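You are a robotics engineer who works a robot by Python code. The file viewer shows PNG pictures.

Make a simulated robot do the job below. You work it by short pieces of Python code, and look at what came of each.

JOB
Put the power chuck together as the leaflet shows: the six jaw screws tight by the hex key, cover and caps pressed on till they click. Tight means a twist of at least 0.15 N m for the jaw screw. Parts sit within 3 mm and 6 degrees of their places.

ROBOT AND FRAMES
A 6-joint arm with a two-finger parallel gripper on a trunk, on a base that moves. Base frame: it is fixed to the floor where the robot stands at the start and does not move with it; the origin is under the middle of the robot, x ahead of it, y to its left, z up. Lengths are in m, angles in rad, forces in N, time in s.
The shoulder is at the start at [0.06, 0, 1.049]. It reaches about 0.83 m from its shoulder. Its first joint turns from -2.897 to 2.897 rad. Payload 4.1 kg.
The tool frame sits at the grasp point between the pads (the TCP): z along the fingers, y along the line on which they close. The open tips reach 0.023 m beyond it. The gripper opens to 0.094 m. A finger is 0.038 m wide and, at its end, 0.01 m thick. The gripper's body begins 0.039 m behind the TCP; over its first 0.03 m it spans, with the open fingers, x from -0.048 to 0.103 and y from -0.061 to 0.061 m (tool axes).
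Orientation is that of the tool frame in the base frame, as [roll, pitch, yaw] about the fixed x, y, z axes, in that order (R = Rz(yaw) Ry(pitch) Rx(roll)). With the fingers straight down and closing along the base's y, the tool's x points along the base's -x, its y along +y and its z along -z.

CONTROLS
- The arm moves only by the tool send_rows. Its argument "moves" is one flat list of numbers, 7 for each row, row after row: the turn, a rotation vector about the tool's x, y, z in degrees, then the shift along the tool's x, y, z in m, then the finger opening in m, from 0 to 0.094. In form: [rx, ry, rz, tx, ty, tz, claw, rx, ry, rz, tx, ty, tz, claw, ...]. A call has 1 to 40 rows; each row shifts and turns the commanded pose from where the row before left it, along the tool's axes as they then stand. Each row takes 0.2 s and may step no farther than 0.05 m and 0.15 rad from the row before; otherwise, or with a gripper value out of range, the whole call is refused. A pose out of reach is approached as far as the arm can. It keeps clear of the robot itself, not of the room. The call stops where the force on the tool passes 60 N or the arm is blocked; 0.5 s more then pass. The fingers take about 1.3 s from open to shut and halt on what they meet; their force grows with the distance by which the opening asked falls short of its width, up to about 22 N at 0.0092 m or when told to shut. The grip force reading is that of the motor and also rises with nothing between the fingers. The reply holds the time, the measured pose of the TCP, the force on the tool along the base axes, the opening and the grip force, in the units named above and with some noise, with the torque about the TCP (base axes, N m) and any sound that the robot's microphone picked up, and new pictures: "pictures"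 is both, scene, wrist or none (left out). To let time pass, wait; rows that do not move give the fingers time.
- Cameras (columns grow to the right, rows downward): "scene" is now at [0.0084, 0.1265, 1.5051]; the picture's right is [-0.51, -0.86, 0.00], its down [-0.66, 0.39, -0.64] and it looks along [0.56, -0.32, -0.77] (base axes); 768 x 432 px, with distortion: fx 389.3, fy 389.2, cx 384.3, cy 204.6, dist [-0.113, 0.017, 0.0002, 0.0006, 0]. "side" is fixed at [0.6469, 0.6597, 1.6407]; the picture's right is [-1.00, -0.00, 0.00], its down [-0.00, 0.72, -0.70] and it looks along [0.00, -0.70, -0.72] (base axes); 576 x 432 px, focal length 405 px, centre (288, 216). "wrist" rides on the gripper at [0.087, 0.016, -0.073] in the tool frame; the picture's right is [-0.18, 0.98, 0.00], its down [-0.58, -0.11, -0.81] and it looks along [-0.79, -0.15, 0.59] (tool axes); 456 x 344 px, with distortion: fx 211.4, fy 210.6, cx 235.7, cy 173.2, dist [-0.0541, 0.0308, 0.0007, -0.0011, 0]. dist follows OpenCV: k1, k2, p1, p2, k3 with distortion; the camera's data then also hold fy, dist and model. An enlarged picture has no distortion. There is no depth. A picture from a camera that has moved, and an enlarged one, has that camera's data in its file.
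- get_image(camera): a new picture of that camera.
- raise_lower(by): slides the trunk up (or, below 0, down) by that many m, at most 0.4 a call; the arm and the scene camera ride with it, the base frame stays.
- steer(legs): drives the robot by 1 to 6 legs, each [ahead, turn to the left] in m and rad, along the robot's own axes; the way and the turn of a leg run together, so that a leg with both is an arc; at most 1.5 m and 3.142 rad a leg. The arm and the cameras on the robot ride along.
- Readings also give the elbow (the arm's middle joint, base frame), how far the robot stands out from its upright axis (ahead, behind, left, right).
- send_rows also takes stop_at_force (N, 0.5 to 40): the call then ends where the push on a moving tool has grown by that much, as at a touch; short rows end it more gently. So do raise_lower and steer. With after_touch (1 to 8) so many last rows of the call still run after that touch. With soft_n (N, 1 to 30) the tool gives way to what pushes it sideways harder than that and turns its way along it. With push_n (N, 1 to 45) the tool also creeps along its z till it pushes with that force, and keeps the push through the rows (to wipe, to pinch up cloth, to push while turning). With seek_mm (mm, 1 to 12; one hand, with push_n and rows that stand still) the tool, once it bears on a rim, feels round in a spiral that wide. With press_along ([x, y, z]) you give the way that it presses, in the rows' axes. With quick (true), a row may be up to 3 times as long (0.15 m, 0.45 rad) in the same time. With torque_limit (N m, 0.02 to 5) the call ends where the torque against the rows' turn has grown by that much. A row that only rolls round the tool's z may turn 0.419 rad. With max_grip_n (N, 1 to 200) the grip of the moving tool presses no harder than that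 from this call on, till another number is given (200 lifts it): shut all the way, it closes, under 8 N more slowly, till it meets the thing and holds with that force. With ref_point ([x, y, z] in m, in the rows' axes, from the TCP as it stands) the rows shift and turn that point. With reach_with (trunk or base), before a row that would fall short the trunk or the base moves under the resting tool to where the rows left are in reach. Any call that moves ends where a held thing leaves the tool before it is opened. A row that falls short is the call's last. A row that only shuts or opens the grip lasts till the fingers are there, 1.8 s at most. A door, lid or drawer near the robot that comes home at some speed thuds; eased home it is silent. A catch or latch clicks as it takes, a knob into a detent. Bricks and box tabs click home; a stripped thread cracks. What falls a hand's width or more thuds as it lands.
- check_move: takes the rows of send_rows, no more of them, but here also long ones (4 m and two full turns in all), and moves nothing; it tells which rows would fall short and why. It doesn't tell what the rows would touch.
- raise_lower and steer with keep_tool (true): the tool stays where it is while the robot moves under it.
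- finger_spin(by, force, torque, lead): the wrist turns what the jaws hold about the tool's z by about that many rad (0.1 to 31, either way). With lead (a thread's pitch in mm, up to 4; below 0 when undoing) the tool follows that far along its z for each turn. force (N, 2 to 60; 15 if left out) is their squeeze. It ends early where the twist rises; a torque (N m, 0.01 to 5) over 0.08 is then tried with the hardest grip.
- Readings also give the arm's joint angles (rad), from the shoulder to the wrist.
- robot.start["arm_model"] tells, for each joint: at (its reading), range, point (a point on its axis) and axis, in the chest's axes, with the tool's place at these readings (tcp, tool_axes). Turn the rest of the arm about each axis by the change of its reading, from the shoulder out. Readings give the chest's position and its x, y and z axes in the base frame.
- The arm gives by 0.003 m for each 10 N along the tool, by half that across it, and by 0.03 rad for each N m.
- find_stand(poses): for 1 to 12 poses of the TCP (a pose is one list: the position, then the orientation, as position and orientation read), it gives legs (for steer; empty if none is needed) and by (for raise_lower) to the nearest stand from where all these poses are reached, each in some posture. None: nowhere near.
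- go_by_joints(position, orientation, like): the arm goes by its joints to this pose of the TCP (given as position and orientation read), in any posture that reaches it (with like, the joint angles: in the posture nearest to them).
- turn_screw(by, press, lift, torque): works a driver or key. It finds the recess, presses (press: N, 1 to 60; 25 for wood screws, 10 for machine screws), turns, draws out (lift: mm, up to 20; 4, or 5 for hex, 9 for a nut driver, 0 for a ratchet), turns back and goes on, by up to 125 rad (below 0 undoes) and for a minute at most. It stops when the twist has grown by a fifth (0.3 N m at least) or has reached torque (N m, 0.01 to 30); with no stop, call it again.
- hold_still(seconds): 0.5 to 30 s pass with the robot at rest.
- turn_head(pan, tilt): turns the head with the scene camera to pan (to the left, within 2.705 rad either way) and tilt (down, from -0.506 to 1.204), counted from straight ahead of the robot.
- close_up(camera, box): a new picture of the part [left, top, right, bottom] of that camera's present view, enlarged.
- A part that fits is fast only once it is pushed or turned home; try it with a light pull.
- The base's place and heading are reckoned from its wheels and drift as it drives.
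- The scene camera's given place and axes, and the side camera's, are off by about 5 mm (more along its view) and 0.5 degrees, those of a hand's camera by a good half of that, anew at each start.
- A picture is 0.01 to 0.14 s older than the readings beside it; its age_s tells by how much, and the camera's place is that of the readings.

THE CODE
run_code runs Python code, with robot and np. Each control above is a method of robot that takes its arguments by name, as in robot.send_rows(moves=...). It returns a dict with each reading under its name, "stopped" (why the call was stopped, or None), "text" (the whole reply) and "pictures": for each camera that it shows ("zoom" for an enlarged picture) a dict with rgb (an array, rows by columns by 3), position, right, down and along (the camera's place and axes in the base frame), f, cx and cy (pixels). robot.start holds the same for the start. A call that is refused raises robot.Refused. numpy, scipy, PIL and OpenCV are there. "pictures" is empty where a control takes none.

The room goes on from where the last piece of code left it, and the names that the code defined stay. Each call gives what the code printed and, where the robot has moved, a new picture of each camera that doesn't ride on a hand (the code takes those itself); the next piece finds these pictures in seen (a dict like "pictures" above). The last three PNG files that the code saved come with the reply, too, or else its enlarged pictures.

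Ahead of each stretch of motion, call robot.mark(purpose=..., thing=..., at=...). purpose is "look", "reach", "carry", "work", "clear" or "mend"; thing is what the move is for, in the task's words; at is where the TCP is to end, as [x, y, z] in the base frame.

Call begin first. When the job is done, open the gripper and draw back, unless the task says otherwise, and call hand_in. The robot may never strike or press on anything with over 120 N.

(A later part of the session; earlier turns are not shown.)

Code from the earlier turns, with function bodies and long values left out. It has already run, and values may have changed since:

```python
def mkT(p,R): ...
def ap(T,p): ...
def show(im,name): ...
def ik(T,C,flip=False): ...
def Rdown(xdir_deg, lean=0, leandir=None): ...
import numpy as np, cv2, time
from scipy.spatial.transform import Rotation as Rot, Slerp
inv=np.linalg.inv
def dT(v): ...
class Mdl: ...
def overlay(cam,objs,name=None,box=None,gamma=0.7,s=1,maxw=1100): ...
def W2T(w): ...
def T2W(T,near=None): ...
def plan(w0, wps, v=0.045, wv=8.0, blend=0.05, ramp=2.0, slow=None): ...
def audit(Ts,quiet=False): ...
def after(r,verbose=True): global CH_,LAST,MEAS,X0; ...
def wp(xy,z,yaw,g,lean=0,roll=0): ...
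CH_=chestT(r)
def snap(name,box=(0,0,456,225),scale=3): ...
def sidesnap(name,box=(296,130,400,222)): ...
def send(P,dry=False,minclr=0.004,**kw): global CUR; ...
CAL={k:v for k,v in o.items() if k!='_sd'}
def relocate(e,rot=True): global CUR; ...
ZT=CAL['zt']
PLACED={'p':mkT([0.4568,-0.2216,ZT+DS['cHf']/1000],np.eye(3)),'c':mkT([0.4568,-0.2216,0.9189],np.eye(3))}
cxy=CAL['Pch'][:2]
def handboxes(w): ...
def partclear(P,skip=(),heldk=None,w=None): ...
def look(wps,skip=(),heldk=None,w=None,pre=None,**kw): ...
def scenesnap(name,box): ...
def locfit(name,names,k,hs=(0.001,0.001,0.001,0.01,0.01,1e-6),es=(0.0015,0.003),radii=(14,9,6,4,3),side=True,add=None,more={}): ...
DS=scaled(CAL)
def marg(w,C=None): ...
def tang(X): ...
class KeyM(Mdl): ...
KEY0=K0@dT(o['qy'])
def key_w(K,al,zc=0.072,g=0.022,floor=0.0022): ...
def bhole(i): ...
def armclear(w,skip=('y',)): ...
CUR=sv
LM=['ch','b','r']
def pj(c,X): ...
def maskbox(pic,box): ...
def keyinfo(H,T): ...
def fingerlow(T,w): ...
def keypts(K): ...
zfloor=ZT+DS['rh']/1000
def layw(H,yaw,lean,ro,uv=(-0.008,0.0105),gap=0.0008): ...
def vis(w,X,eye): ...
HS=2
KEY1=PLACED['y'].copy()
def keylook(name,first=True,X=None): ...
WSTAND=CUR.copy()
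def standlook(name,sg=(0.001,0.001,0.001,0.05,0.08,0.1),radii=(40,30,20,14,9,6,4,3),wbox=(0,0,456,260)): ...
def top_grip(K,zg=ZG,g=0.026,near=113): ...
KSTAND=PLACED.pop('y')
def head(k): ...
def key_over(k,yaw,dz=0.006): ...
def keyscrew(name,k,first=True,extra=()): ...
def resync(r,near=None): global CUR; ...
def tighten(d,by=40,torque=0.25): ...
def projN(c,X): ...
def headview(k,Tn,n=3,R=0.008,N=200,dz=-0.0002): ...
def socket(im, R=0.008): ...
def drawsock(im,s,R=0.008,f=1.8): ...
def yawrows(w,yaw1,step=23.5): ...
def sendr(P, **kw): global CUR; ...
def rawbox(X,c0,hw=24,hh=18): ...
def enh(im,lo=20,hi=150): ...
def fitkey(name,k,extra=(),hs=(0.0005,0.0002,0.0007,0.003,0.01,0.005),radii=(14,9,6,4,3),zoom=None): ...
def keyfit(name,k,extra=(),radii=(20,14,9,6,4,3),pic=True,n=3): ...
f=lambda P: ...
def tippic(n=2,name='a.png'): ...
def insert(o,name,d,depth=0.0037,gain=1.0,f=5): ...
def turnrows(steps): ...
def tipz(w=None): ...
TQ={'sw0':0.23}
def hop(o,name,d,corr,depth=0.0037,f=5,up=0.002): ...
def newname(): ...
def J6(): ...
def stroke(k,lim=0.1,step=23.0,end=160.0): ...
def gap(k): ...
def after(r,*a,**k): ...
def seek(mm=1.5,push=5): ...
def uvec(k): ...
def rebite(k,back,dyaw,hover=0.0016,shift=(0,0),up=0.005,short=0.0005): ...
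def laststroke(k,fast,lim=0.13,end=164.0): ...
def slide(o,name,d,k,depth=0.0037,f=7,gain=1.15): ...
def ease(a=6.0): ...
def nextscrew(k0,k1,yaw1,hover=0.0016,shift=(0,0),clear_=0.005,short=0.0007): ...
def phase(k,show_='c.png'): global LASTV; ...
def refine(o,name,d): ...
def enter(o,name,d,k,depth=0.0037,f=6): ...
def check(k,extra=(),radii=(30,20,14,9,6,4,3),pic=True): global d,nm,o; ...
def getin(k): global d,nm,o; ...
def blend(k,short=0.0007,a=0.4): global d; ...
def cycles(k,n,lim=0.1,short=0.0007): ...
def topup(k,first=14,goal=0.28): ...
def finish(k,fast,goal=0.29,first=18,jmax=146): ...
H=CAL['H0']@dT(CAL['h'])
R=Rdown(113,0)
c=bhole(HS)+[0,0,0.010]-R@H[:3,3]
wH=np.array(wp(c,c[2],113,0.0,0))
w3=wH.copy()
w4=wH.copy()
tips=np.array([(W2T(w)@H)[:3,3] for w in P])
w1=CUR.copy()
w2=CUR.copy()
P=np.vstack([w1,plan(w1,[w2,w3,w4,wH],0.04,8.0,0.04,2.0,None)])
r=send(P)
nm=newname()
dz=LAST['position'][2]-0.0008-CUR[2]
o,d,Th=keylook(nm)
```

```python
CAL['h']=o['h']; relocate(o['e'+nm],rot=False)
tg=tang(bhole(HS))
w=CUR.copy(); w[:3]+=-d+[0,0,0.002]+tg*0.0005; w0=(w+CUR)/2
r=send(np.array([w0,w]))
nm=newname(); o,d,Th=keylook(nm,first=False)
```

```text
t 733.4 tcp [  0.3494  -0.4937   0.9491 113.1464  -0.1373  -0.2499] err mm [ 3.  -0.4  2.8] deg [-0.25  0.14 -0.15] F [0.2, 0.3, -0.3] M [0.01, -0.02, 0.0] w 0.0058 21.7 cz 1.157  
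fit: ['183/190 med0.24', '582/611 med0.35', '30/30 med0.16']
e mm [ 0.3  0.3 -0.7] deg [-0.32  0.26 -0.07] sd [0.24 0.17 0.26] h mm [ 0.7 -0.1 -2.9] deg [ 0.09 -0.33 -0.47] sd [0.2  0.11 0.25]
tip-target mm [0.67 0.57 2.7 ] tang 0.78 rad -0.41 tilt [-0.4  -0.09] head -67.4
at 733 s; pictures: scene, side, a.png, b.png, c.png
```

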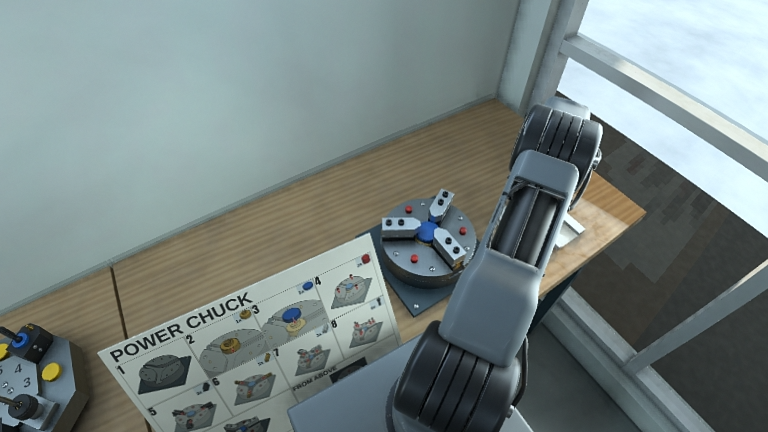

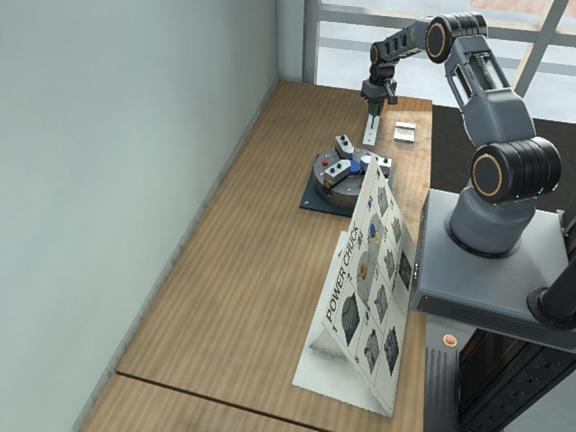

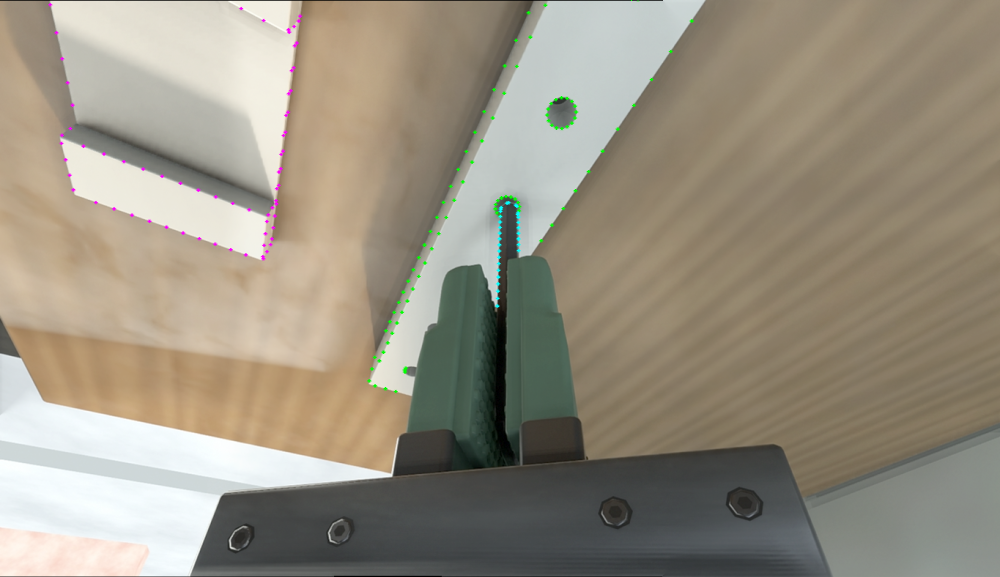

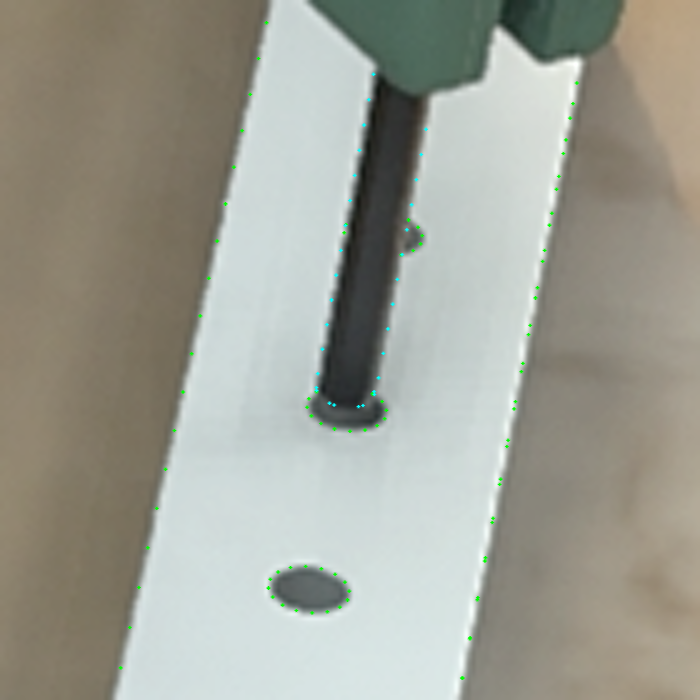

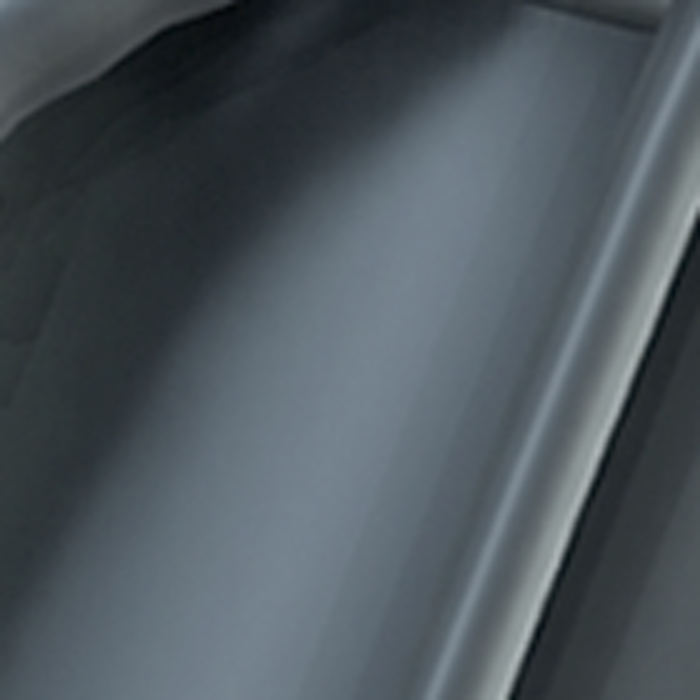

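```python
CAL['h']=o['h']; relocate(o['e'+nm],rot=False)
w=CUR.copy(); zh=CUR[2]-d[2]; w[:2]-=d[:2]; P=[]
for z in (0.001,-0.0005,-0.0025,-0.006,-0.010,-0.014,-0.016,-0.0173): w[2]=zh+z; P.append(w.copy())
r=send(np.array(P),stop_at_force=4); print(r['stopped'])
nm=newname(); o,d,Th=keylook(nm,first=False)
```

```text
rows 8 leaf clr 0.171 joint margin [1.83 1.   1.12 2.86 1.05 2.82] max dq 0.01
t 735.5 tcp [  0.3492  -0.4948   0.9284 113.1682  -0.228   -0.3227] err mm [ 3.3 -1.3  1.4] deg [-0.32  0.23 -0.17] F [-0.1, -0.5, -0.6] M [-0.01, -0.02, -0.03] w 0.0058 21.9 cz 1.157  
None
fit: ['175/182 med0.26', '546/575 med0.36', '32/32 med0.16']
e mm [-0.1  0.3 -0.8] deg [-0.3   0.25 -0.06] sd [0.17 0.12 0.21] h mm [ 0.7 -0.1 -2.9] deg [ 0.1  -0.33 -0.43] sd [0.27 0.17 0.3 ]
tip-target mm [  0.26  -0.   -16.46] tang 0.26 rad 0.06 tilt [-0.4  -0.09] head -67.4
at 736 s; pictures: scene, side, a.png, b.png, c.png
```

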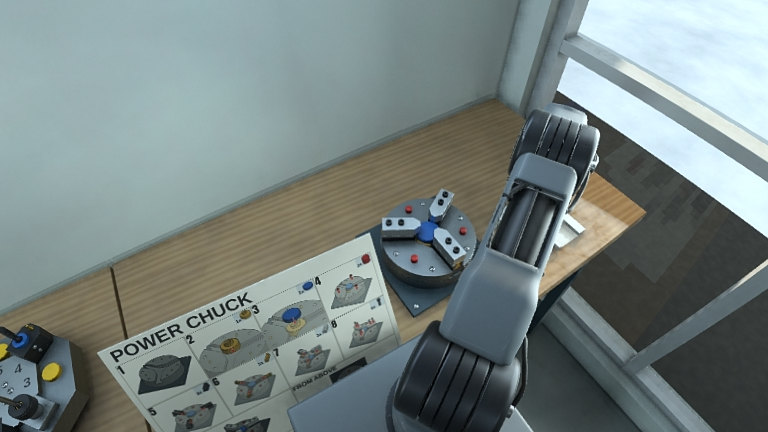

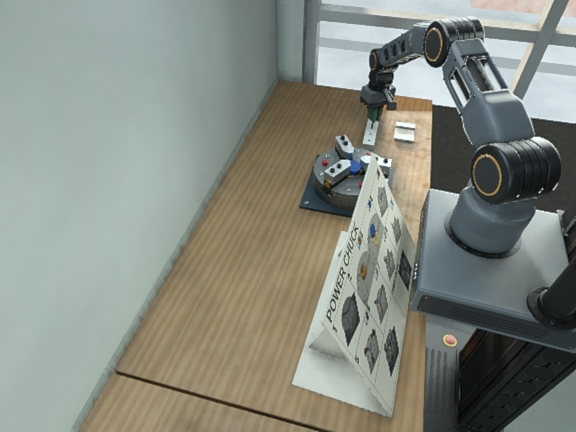

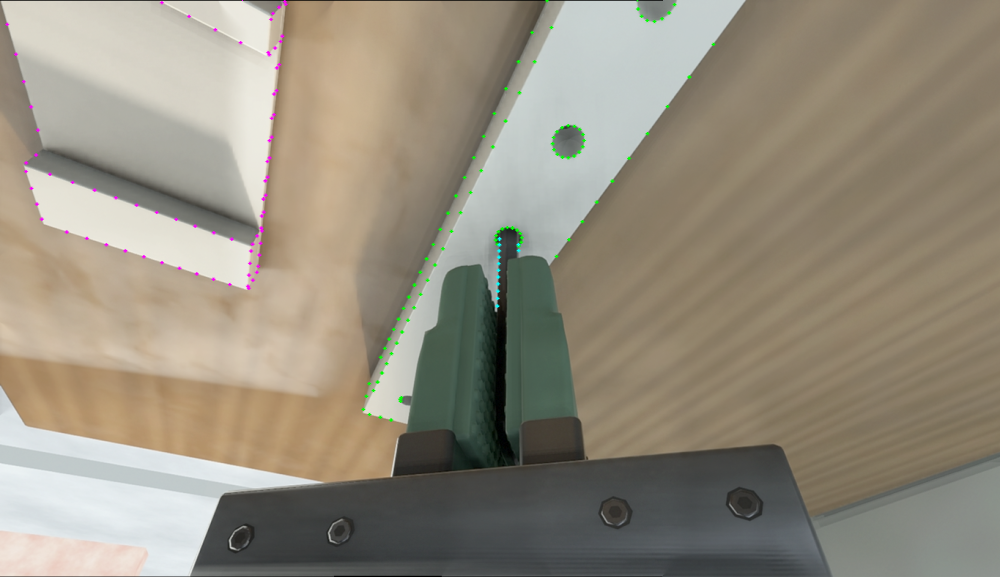

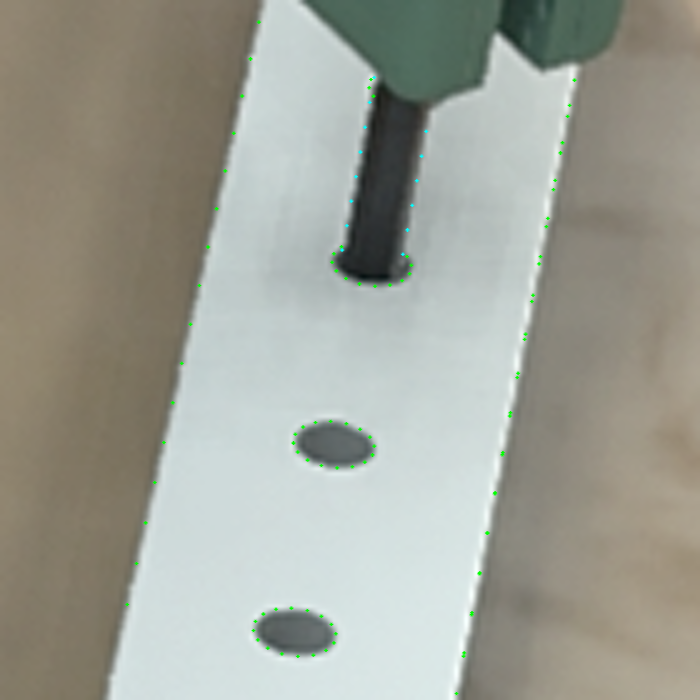

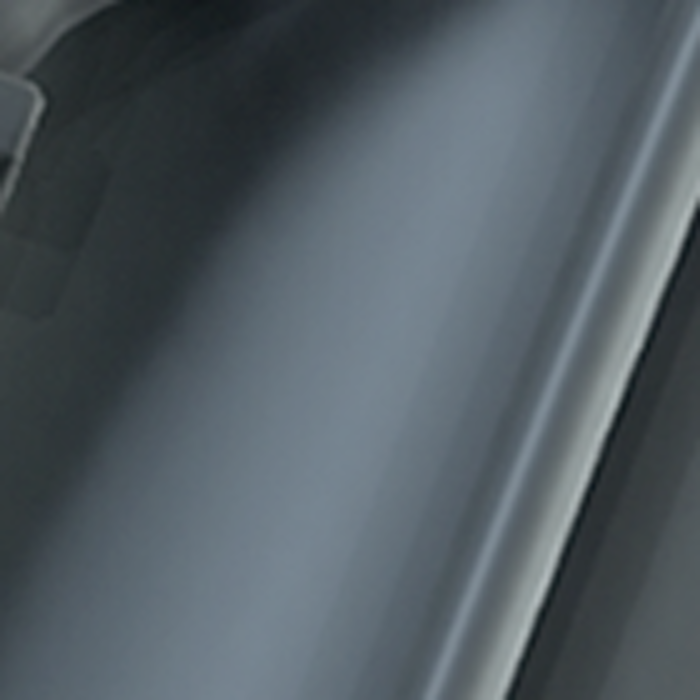

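```python
CAL['h']=o['h']; relocate(o['e'+nm],rot=False)
Kn=Th.copy(); Kn[2,3]=bhole(HS)[2]-0.0178; PLACED['y']=Kn; CAL['qy']=np.zeros(6)
hd=np.array([np.cos(np.radians(23)),np.sin(np.radians(23)),0])
w0=CUR.copy(); w0[2]-=0.001; w0[6]=0.030
wu=w0.copy(); wu[2]=0.986
wv_=np.r_[bhole(HS)[:2]+0.05*hd[:2],0.982,165,-36,0,0.028]
wpre=WSTAND.copy(); wpre[:3]+=0.036*hd; wpre[6]=0.026; wpre[2]+=0.002
P=plan(w0,[wu,wv_,wpre],0.04,8.0,0.03,2.0,None); print(len(P)); print(P.round(3))
audit([W2T(x) for x in P])
for i in range(len(P)): print(i,partclear(P[i:i+1])[0],armclear(P[i]))
print(marg(wpre),marg(WSTAND))
print(inv(W2T(WSTAND))@KSTAND)
```

```text
18
[[  0.346  -0.493   0.936 113.      0.      0.      0.03 ]
 [  0.346  -0.493   0.965 113.124  -0.086   0.      0.03 ]
 [  0.351  -0.492   0.986 118.235  -3.624   0.      0.03 ]
 [  0.356  -0.489   0.985 124.493  -7.957   0.      0.03 ]
 [  0.362  -0.487   0.985 130.751 -12.289   0.      0.029]
 [  0.368  -0.485   0.984 137.009 -16.622   0.      0.029]
 [  0.373  -0.482   0.984 143.267 -20.954   0.      0.029]
 [  0.379  -0.48    0.983 149.525 -25.287   0.      0.029]
 [  0.384  -0.478   0.983 155.783 -29.619   0.      0.028]
 [  0.39   -0.476   0.982 162.028 -33.969   0.      0.028]
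 [  0.393  -0.475   0.977 168.067 -38.6     0.      0.028]
 [  0.393  -0.474   0.967 173.898 -43.493   0.      0.028]
 [  0.394  -0.474   0.957 179.719 -48.395   0.      0.027]
 [  0.394  -0.474   0.947 185.541 -53.298   0.      0.027]
 [  0.395  -0.474   0.937 191.363 -58.201   0.      0.027]
 [  0.396  -0.474   0.927 197.185 -63.103   0.      0.026]
 [  0.396  -0.474   0.919 201.548 -66.777   0.      0.026]
 [  0.396  -0.474   0.917 203.    -68.      0.      0.026]]
rows 18 leaf clr 0.089 joint margin [1.83 0.7  0.62 1.7  0.37 2.11] max dq 0.13
0 (0.0116, 'y', 5, 0) 0.136
1 (0.0115, 'y', 4, 0) 0.164
2 (0.0175, 'y', 4, 0) 0.184
3 (0.0151, 'y', 4, 0) 0.183
4 (0.0135, 'y', 4, 0) 0.181
5 (0.0147, 'y', 4, 0) 0.18
6 (0.0173, 'y', 4, 0) 0.179
7 (0.0207, 'y', 4, 0) 0.178
8 (0.0243, 'y', 4, 0) 0.173
9 (0.0283, 'y', 4, 0) 0.164
10 (0.0277, 'y', 4, 0) 0.153
11 (0.0227, 'y', 4, 0) 0.139
12 (0.0184, 'y', 4, 0) 0.125
13 (0.0156, 'y', 4, 0) 0.109
14 (0.0164, 'y', 4, 0) 0.09
15 (0.0211, 'y', 4, 0) 0.068
16 (0.023, 'b', 2, 0) 0.05
17 (0.0208, 'b', 2, 0) 0.044
(array([2.21, 0.7 , 0.92, 1.7 , 0.56, 2.19]), array([ 0.65,  1.36,  0.96, -1.16,  1.45, -0.81]), np.float64(0.089)) (array([2.15, 0.71, 0.96, 1.66, 0.61, 2.2 ]), array([ 0.71,  1.35,  1.  , -1.2 ,  1.4 , -0.8 ]), np.float64(0.103))
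[[-0.0387 -0.3938  0.9184 -0.0515]
 [-0.999  -0.0045 -0.044   0.0003]
 [ 0.0214 -0.9192 -0.3932  0.0402]
 [ 0.      0.      0.      1.    ]]
at 736 s; pictures: none, as the robot has not moved
```

```python
wc=w0.copy(); wc[6]=0.0
robot.mark(purpose='reach',thing='hex key',at=list(WSTAND[:3]))
r=send(np.vstack([wc,wc,w0,P]))
nm=newname()
o,K=standlook(nm,wbox=(0,0,456,300))
```

```text
rows 21 leaf clr 0.089 joint margin [1.83 0.7  0.62 1.7  0.37 2.11] max dq 0.13
t 740.6 tcp [  0.4     -0.4745   0.9183 203.2231 -67.2062   0.2474] err mm [ 3.8 -0.9  1.8] deg [ 0.45 -0.79 -0.08] F [0.6, 0.4, -0.6] M [0.01, -0.01, 0.0] w 0.0268 0.1 cz 1.157  
fit: ['304/318 med0.27', '610/674 med0.39', '337/339 med0.19']
e mm [-0.3 -1.4 -1.3] deg [ 0.12 -0.68 -0.18] sd [0.15 0.14 0.11] 
key tip-hole [ -0.7   1.4 -17.4] tilt [ 3.84 -8.48] head -66.3
at 741 s; pictures: scene, side, a.png, b.png, c.png
```

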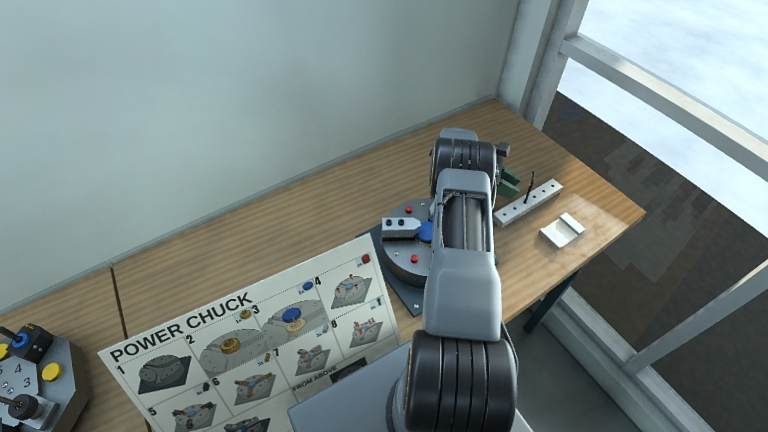

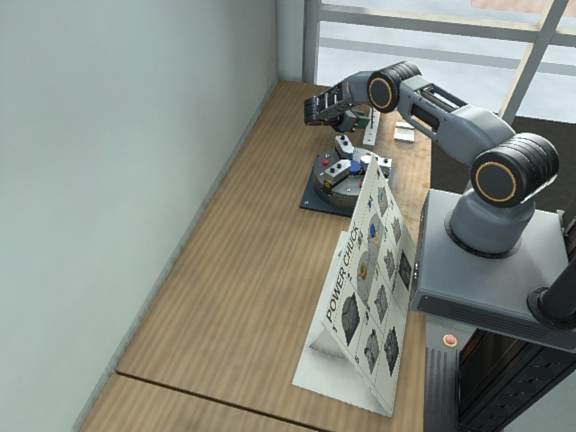

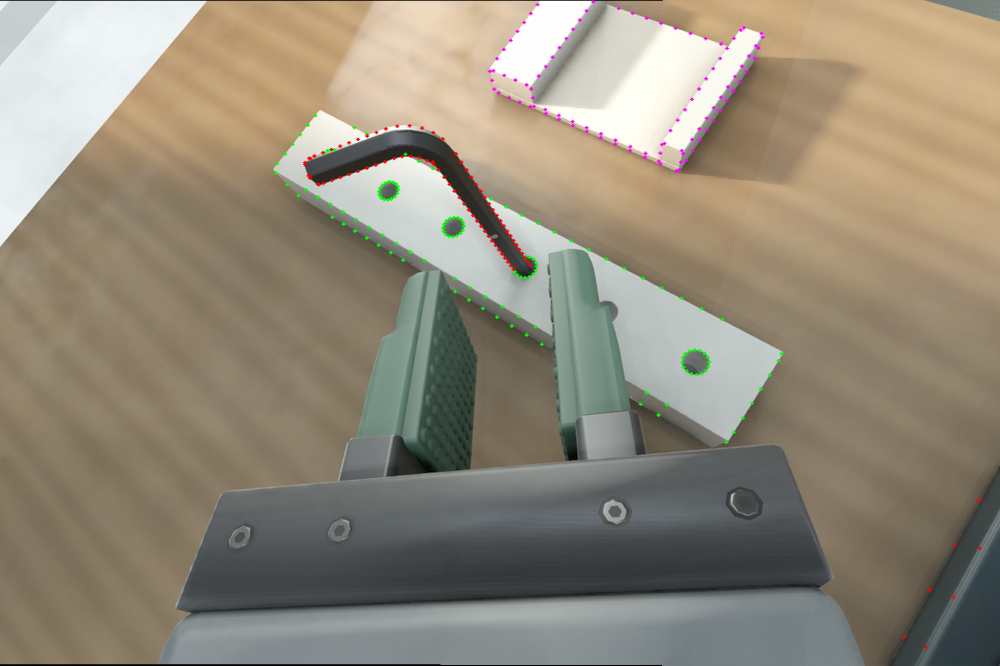

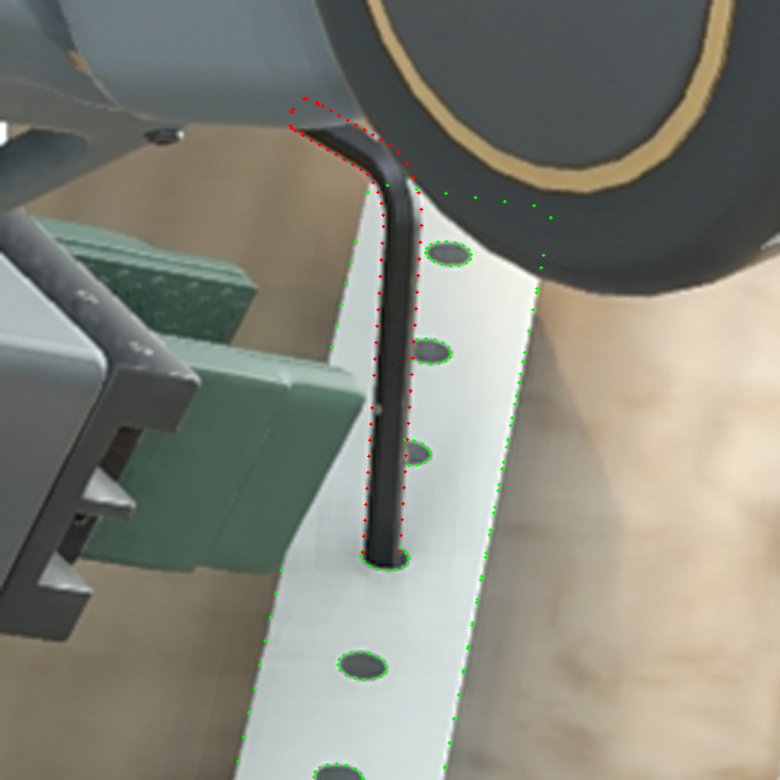

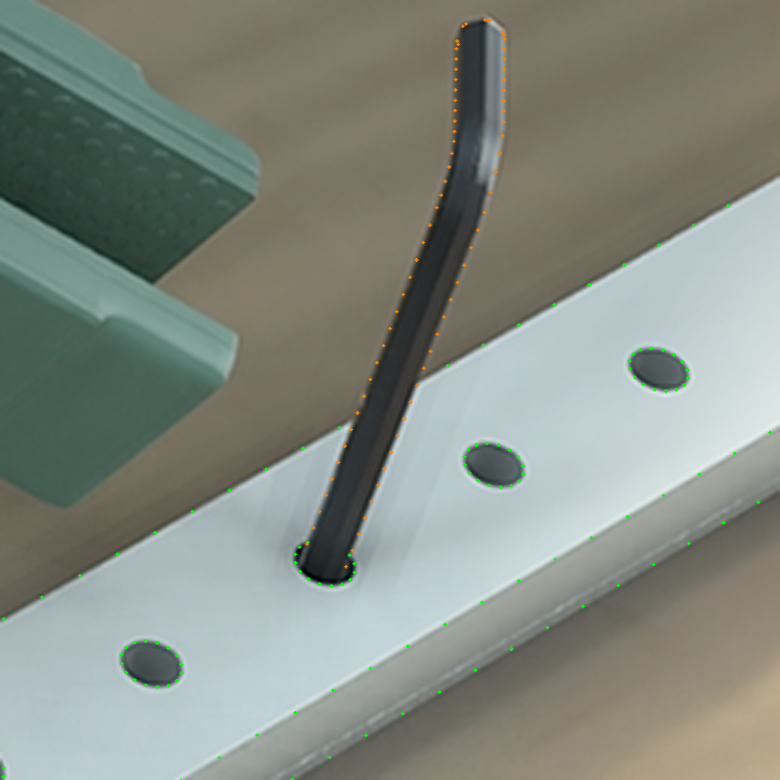

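```python
PLACED['y']=K; 
e=o['e'+nm]; relocate(e,rot=True); print('CUR',CUR)
wlay0=key_w(KEY0,22,zc=0.070); wlay1=key_w(KEY1,22,zc=0.070)
HD=inv(W2T(wlay1))@KEY1; print(HD.round(4)); print(wlay0,wlay1,marg(wlay0),marg(wlay1))
Tg=K@inv(HD); wg=np.r_[T2W(Tg,203),0.026]; print(wg,marg(wg))
print(partclear(wg[None],skip=('y',)),armclear(wg))
def lowest(w):
    T=W2T(w); return min(ap(T,[[a,b,c] for a in (lo[0],hi[0]) for b in (lo[1],hi[1]) for c in (lo[2],hi[2])])[:,2].min() for lo,hi in handboxes(w[6]))-ZT
print(lowest(wg),lowest(WSTAND),handboxes(0.026))
keyinfo(HD,Tg)
# short arm against the hand
kp=ap(HD,KeyM(DS).pts(np.array([1.,1,1]))[0])
for j,(lo,hi) in enumerate(handboxes(0.026)):
    print(j,np.linalg.norm(np.maximum(0,np.maximum(np.array(lo)-kp,kp-np.array(hi))),axis=1).min().round(4))
```

```text
CUR [  0.3979  -0.4744   0.9169 203.4775 -67.3182  -0.322    0.026 ]
[[ 0.0012 -0.3758  0.9267 -0.05  ]
 [-1.     -0.0032 -0.      0.    ]
 [ 0.003  -0.9267 -0.3758  0.0401]
 [ 0.      0.      0.      1.    ]]
[  0.2177  -0.4904   0.8823 253.9764  22.       0.       0.022 ] [  0.222   -0.4912   0.8823 240.836   22.       0.       0.022 ] (array([1.58, 0.65, 0.62, 2.77, 0.55, 0.08]), array([ 1.28,  1.4 ,  0.66,  0.09,  1.45, -2.92]), np.float64(0.176)) (array([1.57, 0.69, 0.68, 2.69, 0.61, 0.26]), array([ 1.3 ,  1.37,  0.72,  0.17,  1.4 , -2.74]), np.float64(0.178))
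[  0.3668  -0.4943   0.9127 225.8145 -66.1884 -23.7391   0.026 ] (array([2.15, 0.64, 0.82, 1.7 , 0.55, 1.97]), array([ 0.72,  1.42,  0.86, -1.17,  1.46, -1.03]), np.float64(0.098))
((0.0141, 'b', 4, 0), 0.263) 0.05
0.02477697709711424 0.03631954425103989 [([-0.048, -0.062, -0.11], [0.032, 0.062, -0.039]), ([0.03, -0.005, -0.11], [0.105, 0.038, -0.055]), ([-0.019, 0.013, 0.008], [0.019, 0.0235, 0.023]), ([-0.02, 0.013, -0.039], [0.02, 0.028999999999999998, 0.009]), ([-0.019, -0.0235, 0.008], [0.019, -0.013, 0.023]), ([-0.02, -0.028999999999999998, -0.039], [0.02, -0.013, 0.009])]
in hand: tip [-50.    0.   40.1] axis [ 0.927 -0.    -0.376] short [ 0.001 -1.     0.003]
  world: tip-hole [ -0.7   1.4 -17.4] axis [ 0.067 -0.148  0.987]
  in pads from [46. 74.] [[-7.3, 0.0, 22.9], [18.6, -0.0, 12.3]]
0 0.0419
1 0.059
2 0.0113
3 0.0113
4 0.0113
5 0.0119
at 741 s; pictures: none, as the robot has not moved
```

```python
Tg=K@inv(HD)@dT(np.array([0,0.0008,0,0,0,0])); wg=np.r_[T2W(Tg,225),0.026]
ax=np.array([0.376,0,0.927])
Tm=Tg@dT(np.r_[-0.018*ax,0,0,0]); wm=np.r_[T2W(Tm,225),0.026]
def interpT(Ta,Tb,n,near,g):
    out=[]; rv=Rot.from_matrix(Ta[:3,:3].T@Tb[:3,:3]).as_rotvec()
    for s in np.linspace(0,1,n+1)[1:]:
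        T=mkT(Ta[:3,3]+s*(Tb[:3,3]-Ta[:3,3]),Ta[:3,:3]@Rot.from_rotvec(s*rv).as_matrix()); w=np.r_[T2W(T,near),g]; near=w[3]; out.append(w)
    return out
P=np.array(interpT(W2T(CUR),Tm,2,205,0.026)+interpT(Tm,Tg,2,225,0.026)); print(P.round(4))
for i in range(len(P)): print(partclear(P[i:i+1])[0])
robot.mark(purpose='reach',thing='hex key',at=list(wg[:3]))
r=send(P)
nm=newname()
o,K=standlook(nm,sg=(0.0005,0.0005,0.0005,0.01,0.01,0.02),radii=(20,14,9,6,4,3),wbox=(0,0,456,300))
Tn=W2T(CUR)@dT(o['e'+nm]); keyinfo(inv(Tn)@K,Tn)
```

```text
[[  0.3904  -0.4803   0.9148 214.9241 -67.2024 -12.3081   0.026 ]
 [  0.3829  -0.4863   0.9128 225.8145 -66.1884 -23.7391   0.026 ]
 [  0.3747  -0.49     0.9129 225.8145 -66.1884 -23.7391   0.026 ]
 [  0.3664  -0.4936   0.9129 225.8145 -66.1884 -23.7391   0.026 ]]
(0.0175, 'y', 4, 0)
(0.0132, 'y', 2, 0)
(0.0108, 'y', 4, 0)
(0.0105, 'y', 4, 0)
t 741.9 tcp [  0.3683  -0.4927   0.9137 226.3099 -66.4628 -24.2071] err mm [1.9 0.9 0.9] deg [-0.01  0.33 -0.07] F [-0.1, -0.6, -0.2] M [-0.01, 0.0, 0.04] w 0.0268 0.0 cz 1.157  
fit: ['269/280 med0.31', '553/622 med0.37', '276/280 med0.19']
e mm [ 0.5  0.4 -0.4] deg [-0.19  0.22 -0.16] sd [0.11 0.18 0.12] 
key tip-hole [ -0.9   1.6 -17.3] tilt [ 3.95 -8.58] head -66.3
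in hand: tip [-50.5  -1.2  40.4] axis [ 0.928  0.002 -0.373] short [ 0.002 -1.     0.   ]
  world: tip-hole [ -0.9   1.6 -17.3] axis [ 0.069 -0.15   0.986]
  in pads from [47. 74.] [[-6.9, -1.1, 22.9], [18.1, -1.1, 12.8]]
at 742 s; pictures: scene, side, a.png, b.png, c.png
```

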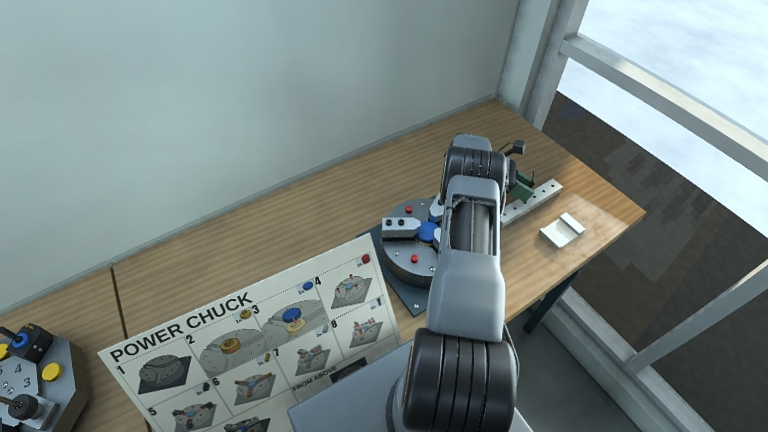

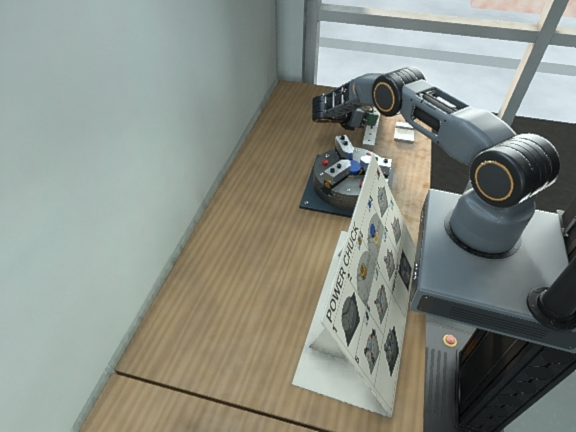

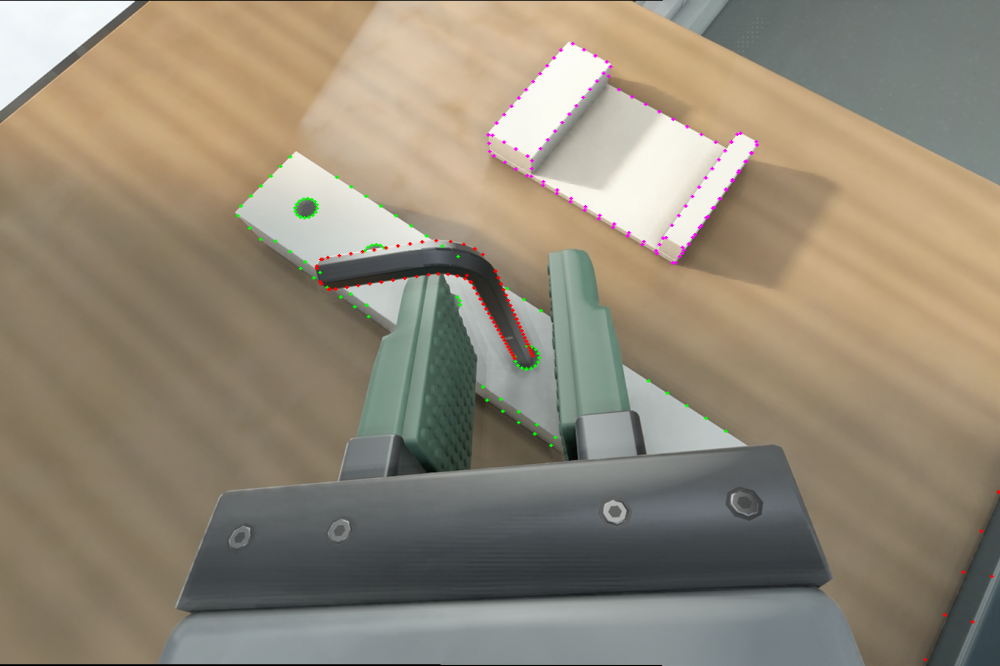

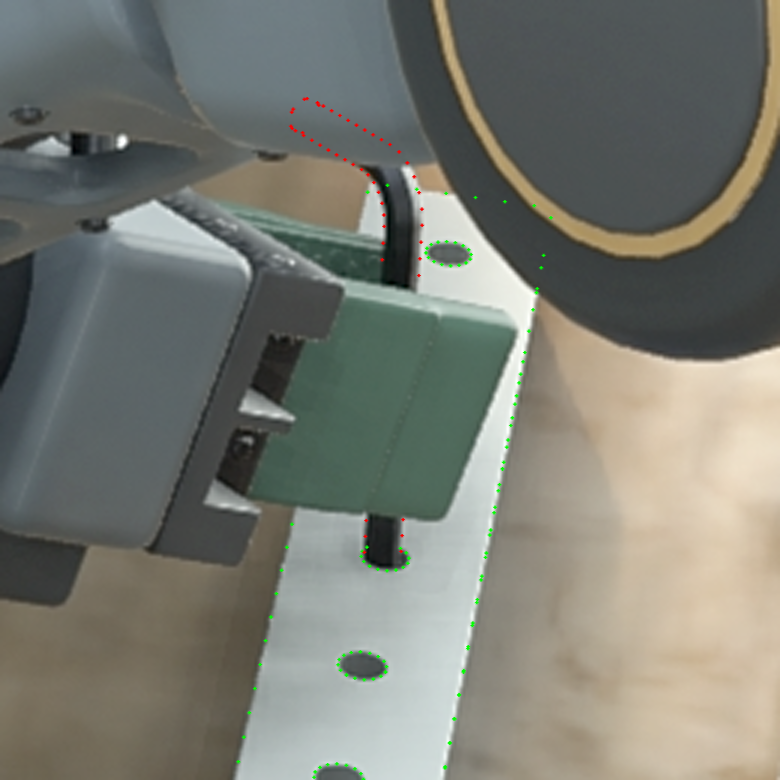

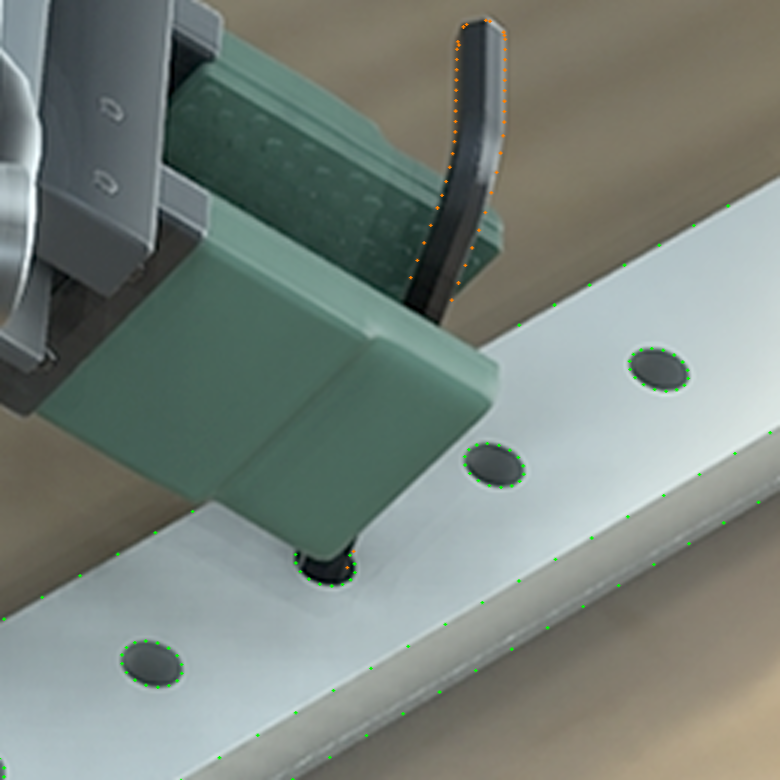

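```python
PLACED['y']=K; relocate(o['e'+nm],rot=True)
K2=K@dT(np.array([0.0004,0,0,0,-np.radians(3),0])); print(np.degrees(K2[:2,2]))
Tg=K2@inv(HD); wg=np.r_[T2W(Tg,220),0.020]; print(((Tg[:3,3]-CUR[:3])*1000).round(2))
wc=wg.copy(); wc[6]=0.0
r=send(np.array([wg,wg,wc,wc]),max_grip_n=200)
del PLACED['y']; CAL['H0']=HD.copy(); CAL['h']=np.zeros(6)
def keyheld(X=None,hs=(0.001,0.001,0.001,0.02,0.02,0.1),radii=(30,20,14,9,6,4,3),sb=(340,85,420,165),cb=(485,140,585,250)):
    global nm,o
    nm=newname(); snap(nm,(0,0,456,300)); sidesnap(nm,sb); scenesnap(nm,cb)
    o,vs=locfit(nm,LM,'y',hs=hs,es=(0.002,0.006),radii=radii)
    Tn=W2T(CUR)@dT(o['e'+nm]); H=CAL['H0']@dT(o['h']); keyinfo(H,Tn)
    show(overlay(*vs[0][1](o),maxw=1000),'a.png')
    for v,f in zip(vs[1:],('b.png','c.png')):
        c,ob=v[1](o); u,vv=pj(c,ap(Tn@H,[0,0,0.05])); show(overlay(c,ob,box=[int(max(0,u-150)),int(max(0,vv-150)),int(u+150),int(vv+150)],s=3),f)
    return H,Tn
H,Tn=keyheld()
```

```text
[ 2.752  -5.8605]
[-0.96  1.6  -0.34]
t 743.6 tcp [  0.3688  -0.4916   0.9136 218.8907 -67.1866 -16.1706] err mm [3.3 0.  0.4] deg [ 0.12 -0.06  0.26] F [-1.1, 0.6, -0.4] M [0.02, 0.01, 0.0] w 0.006 21.9 cz 1.157  
fit: ['224/235 med0.28', '565/615 med0.36', '303/307 med0.15']
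e mm [0.  0.3 0.6] deg [-0.06 -0.09  0.12] sd [0.13 0.16 0.11] h mm [-0.1  0.6  0.1] deg [-0.02 -0.02  0.02] sd [0.65 0.38 0.27]
in hand: tip [-50.1   0.1  39.5] axis [ 0.927  0.    -0.376] short [ 0.001 -1.     0.002]
  world: tip-hole [ -0.8   1.6 -17.4] axis [ 0.046 -0.101  0.994]
  in pads from [44. 74.] [[-9.3, 0.1, 23.0], [18.5, 0.1, 11.7]]
at 744 s; pictures: scene, side, a.png, b.png, c.png
```

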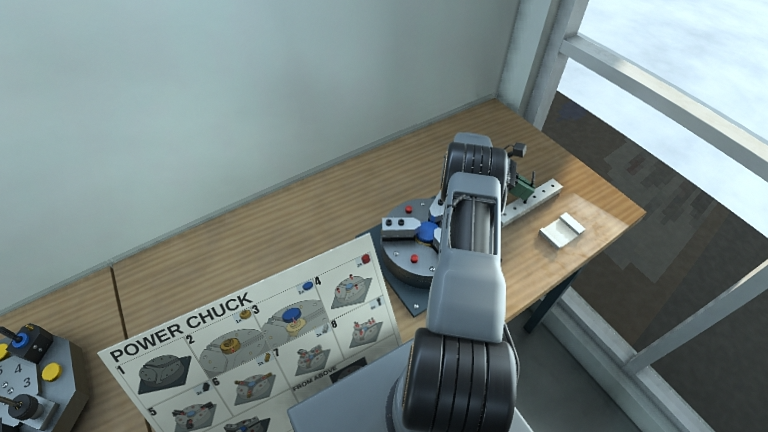

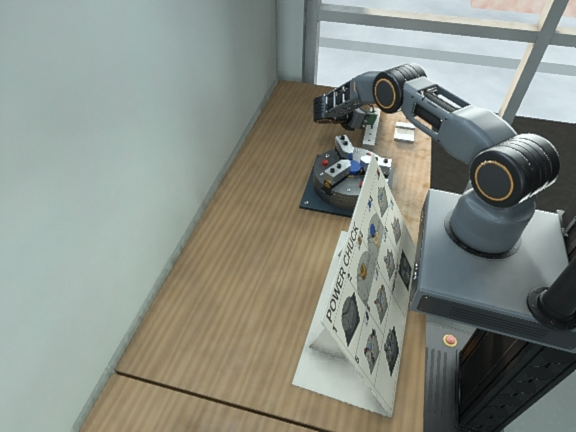

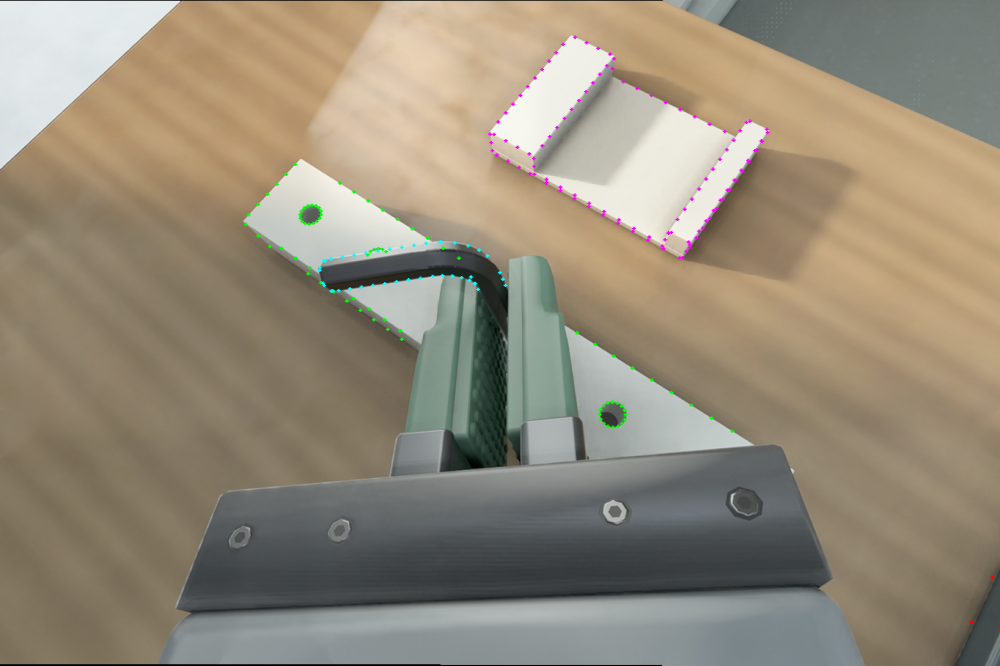

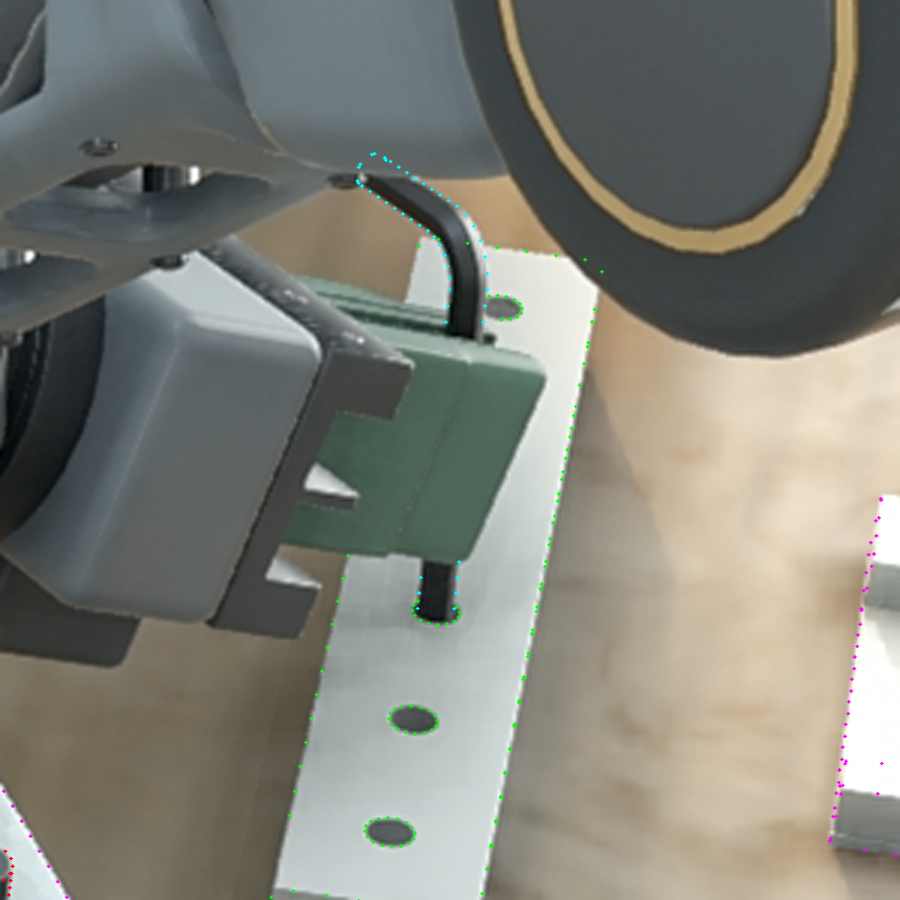

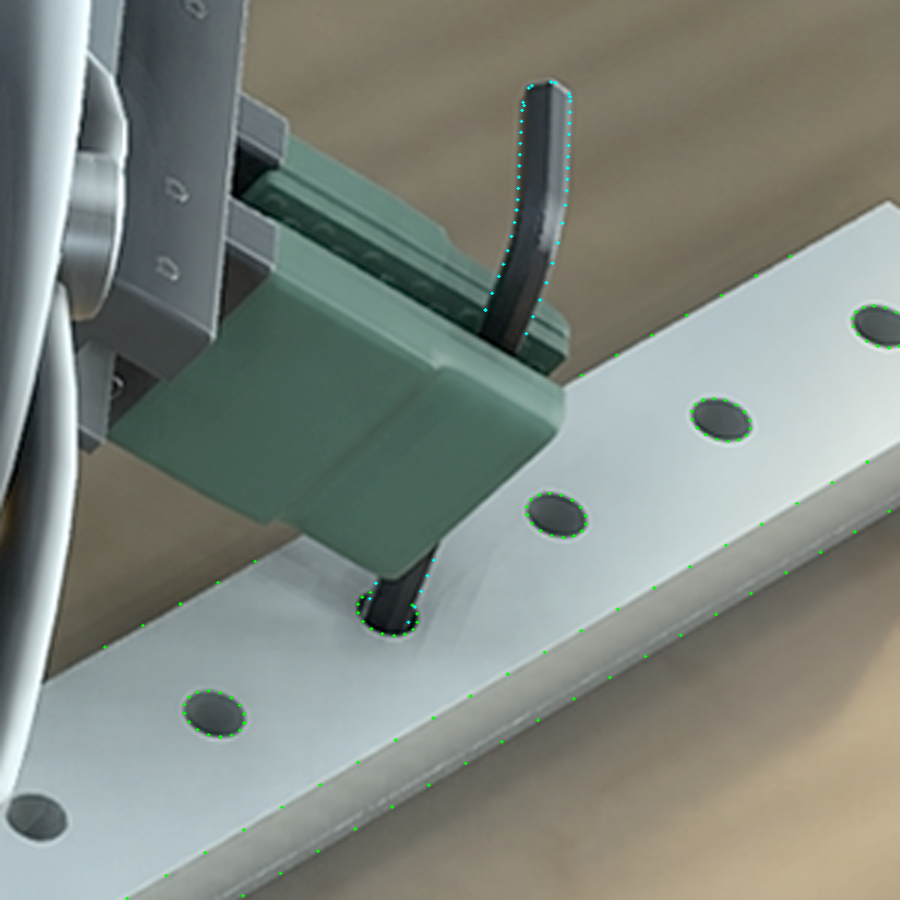

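```python
CAL['h']=o['h']; relocate(o['e'+nm],rot=True); H=CAL['H0']@dT(CAL['h'])
Kc=W2T(CUR)@H; hdg=np.arctan2(Kc[1,0],Kc[0,0]); Kup=mkT(bhole(HS),Rot.from_euler('z',hdg).as_matrix())
rv=Rot.from_matrix(Kup[:3,:3].T@Kc[:3,:3]).as_rotvec(); off=Kc[:3,3]-bhole(HS)
Pl=[]; near=CUR[3]
for a,b,z in ((0.6,0.55,-0.015),(0.25,0.2,-0.011),(0.05,0.05,-0.006),(0,0,-0.001),(0,0,0.004)):
    Kk=mkT(bhole(HS)+[off[0]*b,off[1]*b,z],Kup[:3,:3]@Rot.from_rotvec(a*rv).as_matrix()); w=np.r_[T2W(Kk@inv(H),near),0.0]; near=w[3]; Pl.append(w)
Pl=np.array(Pl); print(Pl.round(4))
mid=ap(KEY0,[0,0,0.05]); Rz_=Rot.from_euler('z',np.radians(-6)).as_matrix()
KEY2=mkT(mid+Rz_@(KEY0[:3,3]-mid),Rz_@KEY0[:3,:3]); wlay=np.r_[T2W(KEY2@inv(H),248),0.0]; print(wlay,marg(wlay),'finger over floor',(fingerlow(W2T(wlay),0.016)-zfloor)*1000)
wa=Pl[-1].copy(); wa[2]+=0.022; wa[4]+=5
wb=np.array([0.275,-0.49,0.965,228,-8,0,0]); wc_=wlay.copy(); wc_[2]+=0.035; wd=wlay.copy(); wd[2]+=0.010
P2=plan(Pl[-1],[wa,wb,wc_,wd],0.04,8.0,0.03,2.0,None); print(len(P2)); audit([W2T(x) for x in P2])
for i in range(len(P2)): print(P2[i,:6].round(3),partclear(P2[i:i+1],heldk='y')[0],armclear(P2[i]),ik(W2T(P2[i]),CH_).round(2))
```

```text
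[[  0.364   -0.4898   0.9157 213.22   -67.6375 -10.1494   0.    ]
 [  0.3633  -0.4882   0.9198 207.789  -67.871   -4.2844   0.    ]
 [  0.3629  -0.4872   0.9248 204.6497 -67.9092  -0.8973   0.    ]
 [  0.3628  -0.487    0.9298 203.864  -67.9078  -0.0495   0.    ]
 [  0.3628  -0.487    0.9348 203.864  -67.9078  -0.0495   0.    ]]
[  0.2166  -0.49     0.8816 248.0605  22.0834   0.1742   0.    ] (array([1.57, 0.67, 0.65, 2.73, 0.58, 0.16]), array([ 1.29,  1.39,  0.68,  0.13,  1.43, -2.84]), np.float64(0.177)) finger over floor 1.4197784415891368
16
rows 16 leaf clr 0.113 joint margin [1.57 0.7  0.67 1.68 0.57 0.16] max dq 0.26
[  0.363  -0.487   0.943 203.864 -66.037  -0.05 ] (0.0096, 'b', 6, 0) 0.064 [ 0.72  1.25  1.09 -1.19  1.36 -0.82]
[  0.359  -0.487   0.956 204.987 -60.587  -0.047] (0.0214, 'b', 6, 0) 0.078 [ 0.74  1.16  1.17 -1.14  1.28 -0.85]
[  0.348  -0.487   0.958 207.903 -53.718  -0.041] (0.0225, 'b', 6, 0) 0.087 [ 0.77  1.07  1.28 -1.09  1.14 -0.9 ]
[  0.337  -0.488   0.959 210.907 -46.886  -0.035] (0.0236, 'b', 6, 0) 0.101 [ 0.82  1.    1.36 -1.04  1.   -0.98]
[  0.326  -0.488   0.96  213.91  -40.054  -0.029] (0.0256, 'b', 6, 0) 0.12 [ 0.86  0.95  1.41 -0.95  0.88 -1.11]
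[  0.315  -0.489   0.961 216.913 -33.222  -0.023] (0.0284, 'b', 6, 0) 0.142 [ 0.92  0.91  1.44 -0.83  0.78 -1.28]
[  0.304  -0.489   0.962 219.916 -26.39   -0.017] (0.0321, 'b', 6, 0) 0.149 [ 0.97  0.88  1.45 -0.66  0.72 -1.51]
[  0.293  -0.489   0.963 222.92  -19.558  -0.01 ] (0.0368, 'b', 6, 0) 0.156 [ 1.03  0.87  1.44 -0.46  0.71 -1.76]
[  0.283  -0.49    0.964 225.926 -12.727  -0.004] (0.0422, 'b', 6, 0) 0.163 [ 1.08  0.88  1.4  -0.26  0.75 -2.02]
[  0.271  -0.49    0.961 229.362  -6.107   0.013] (0.0448, 'b', 6, 0) 0.165 [ 1.13  0.91  1.34 -0.11  0.82 -2.25]
[  0.259  -0.49    0.952 233.433   0.147   0.047] (0.0444, 'b', 6, 0) 0.162 [ 1.18  0.96  1.27  0.    0.92 -2.43]
[  0.247  -0.49    0.942 237.573   6.357   0.083] (0.0352, 'r', 6, 0) 0.149 [ 1.22  1.03  1.17  0.07  1.04 -2.59]
[  0.235  -0.49    0.932 241.714  12.566   0.119] (0.022, 'r', 6, 0) 0.137 [ 1.25  1.12  1.04  0.11  1.18 -2.7 ]
[  0.223  -0.49    0.922 245.854  18.775   0.155] (0.009, 'r', 6, 0) 0.124 [ 1.28  1.23  0.87  0.13  1.35 -2.8 ]
[  0.217  -0.49    0.901 248.061  22.083   0.174] (0.0, 'r', 6, 0) 0.1 [ 1.29  1.34  0.72  0.13  1.44 -2.84]
[  0.217  -0.49    0.892 248.061  22.083   0.174] (0.0, 'r', 6, 0) 0.091 [ 1.29  1.36  0.71  0.13  1.44 -2.84]
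at 744 s; pictures: none, as the robot has not moved
```

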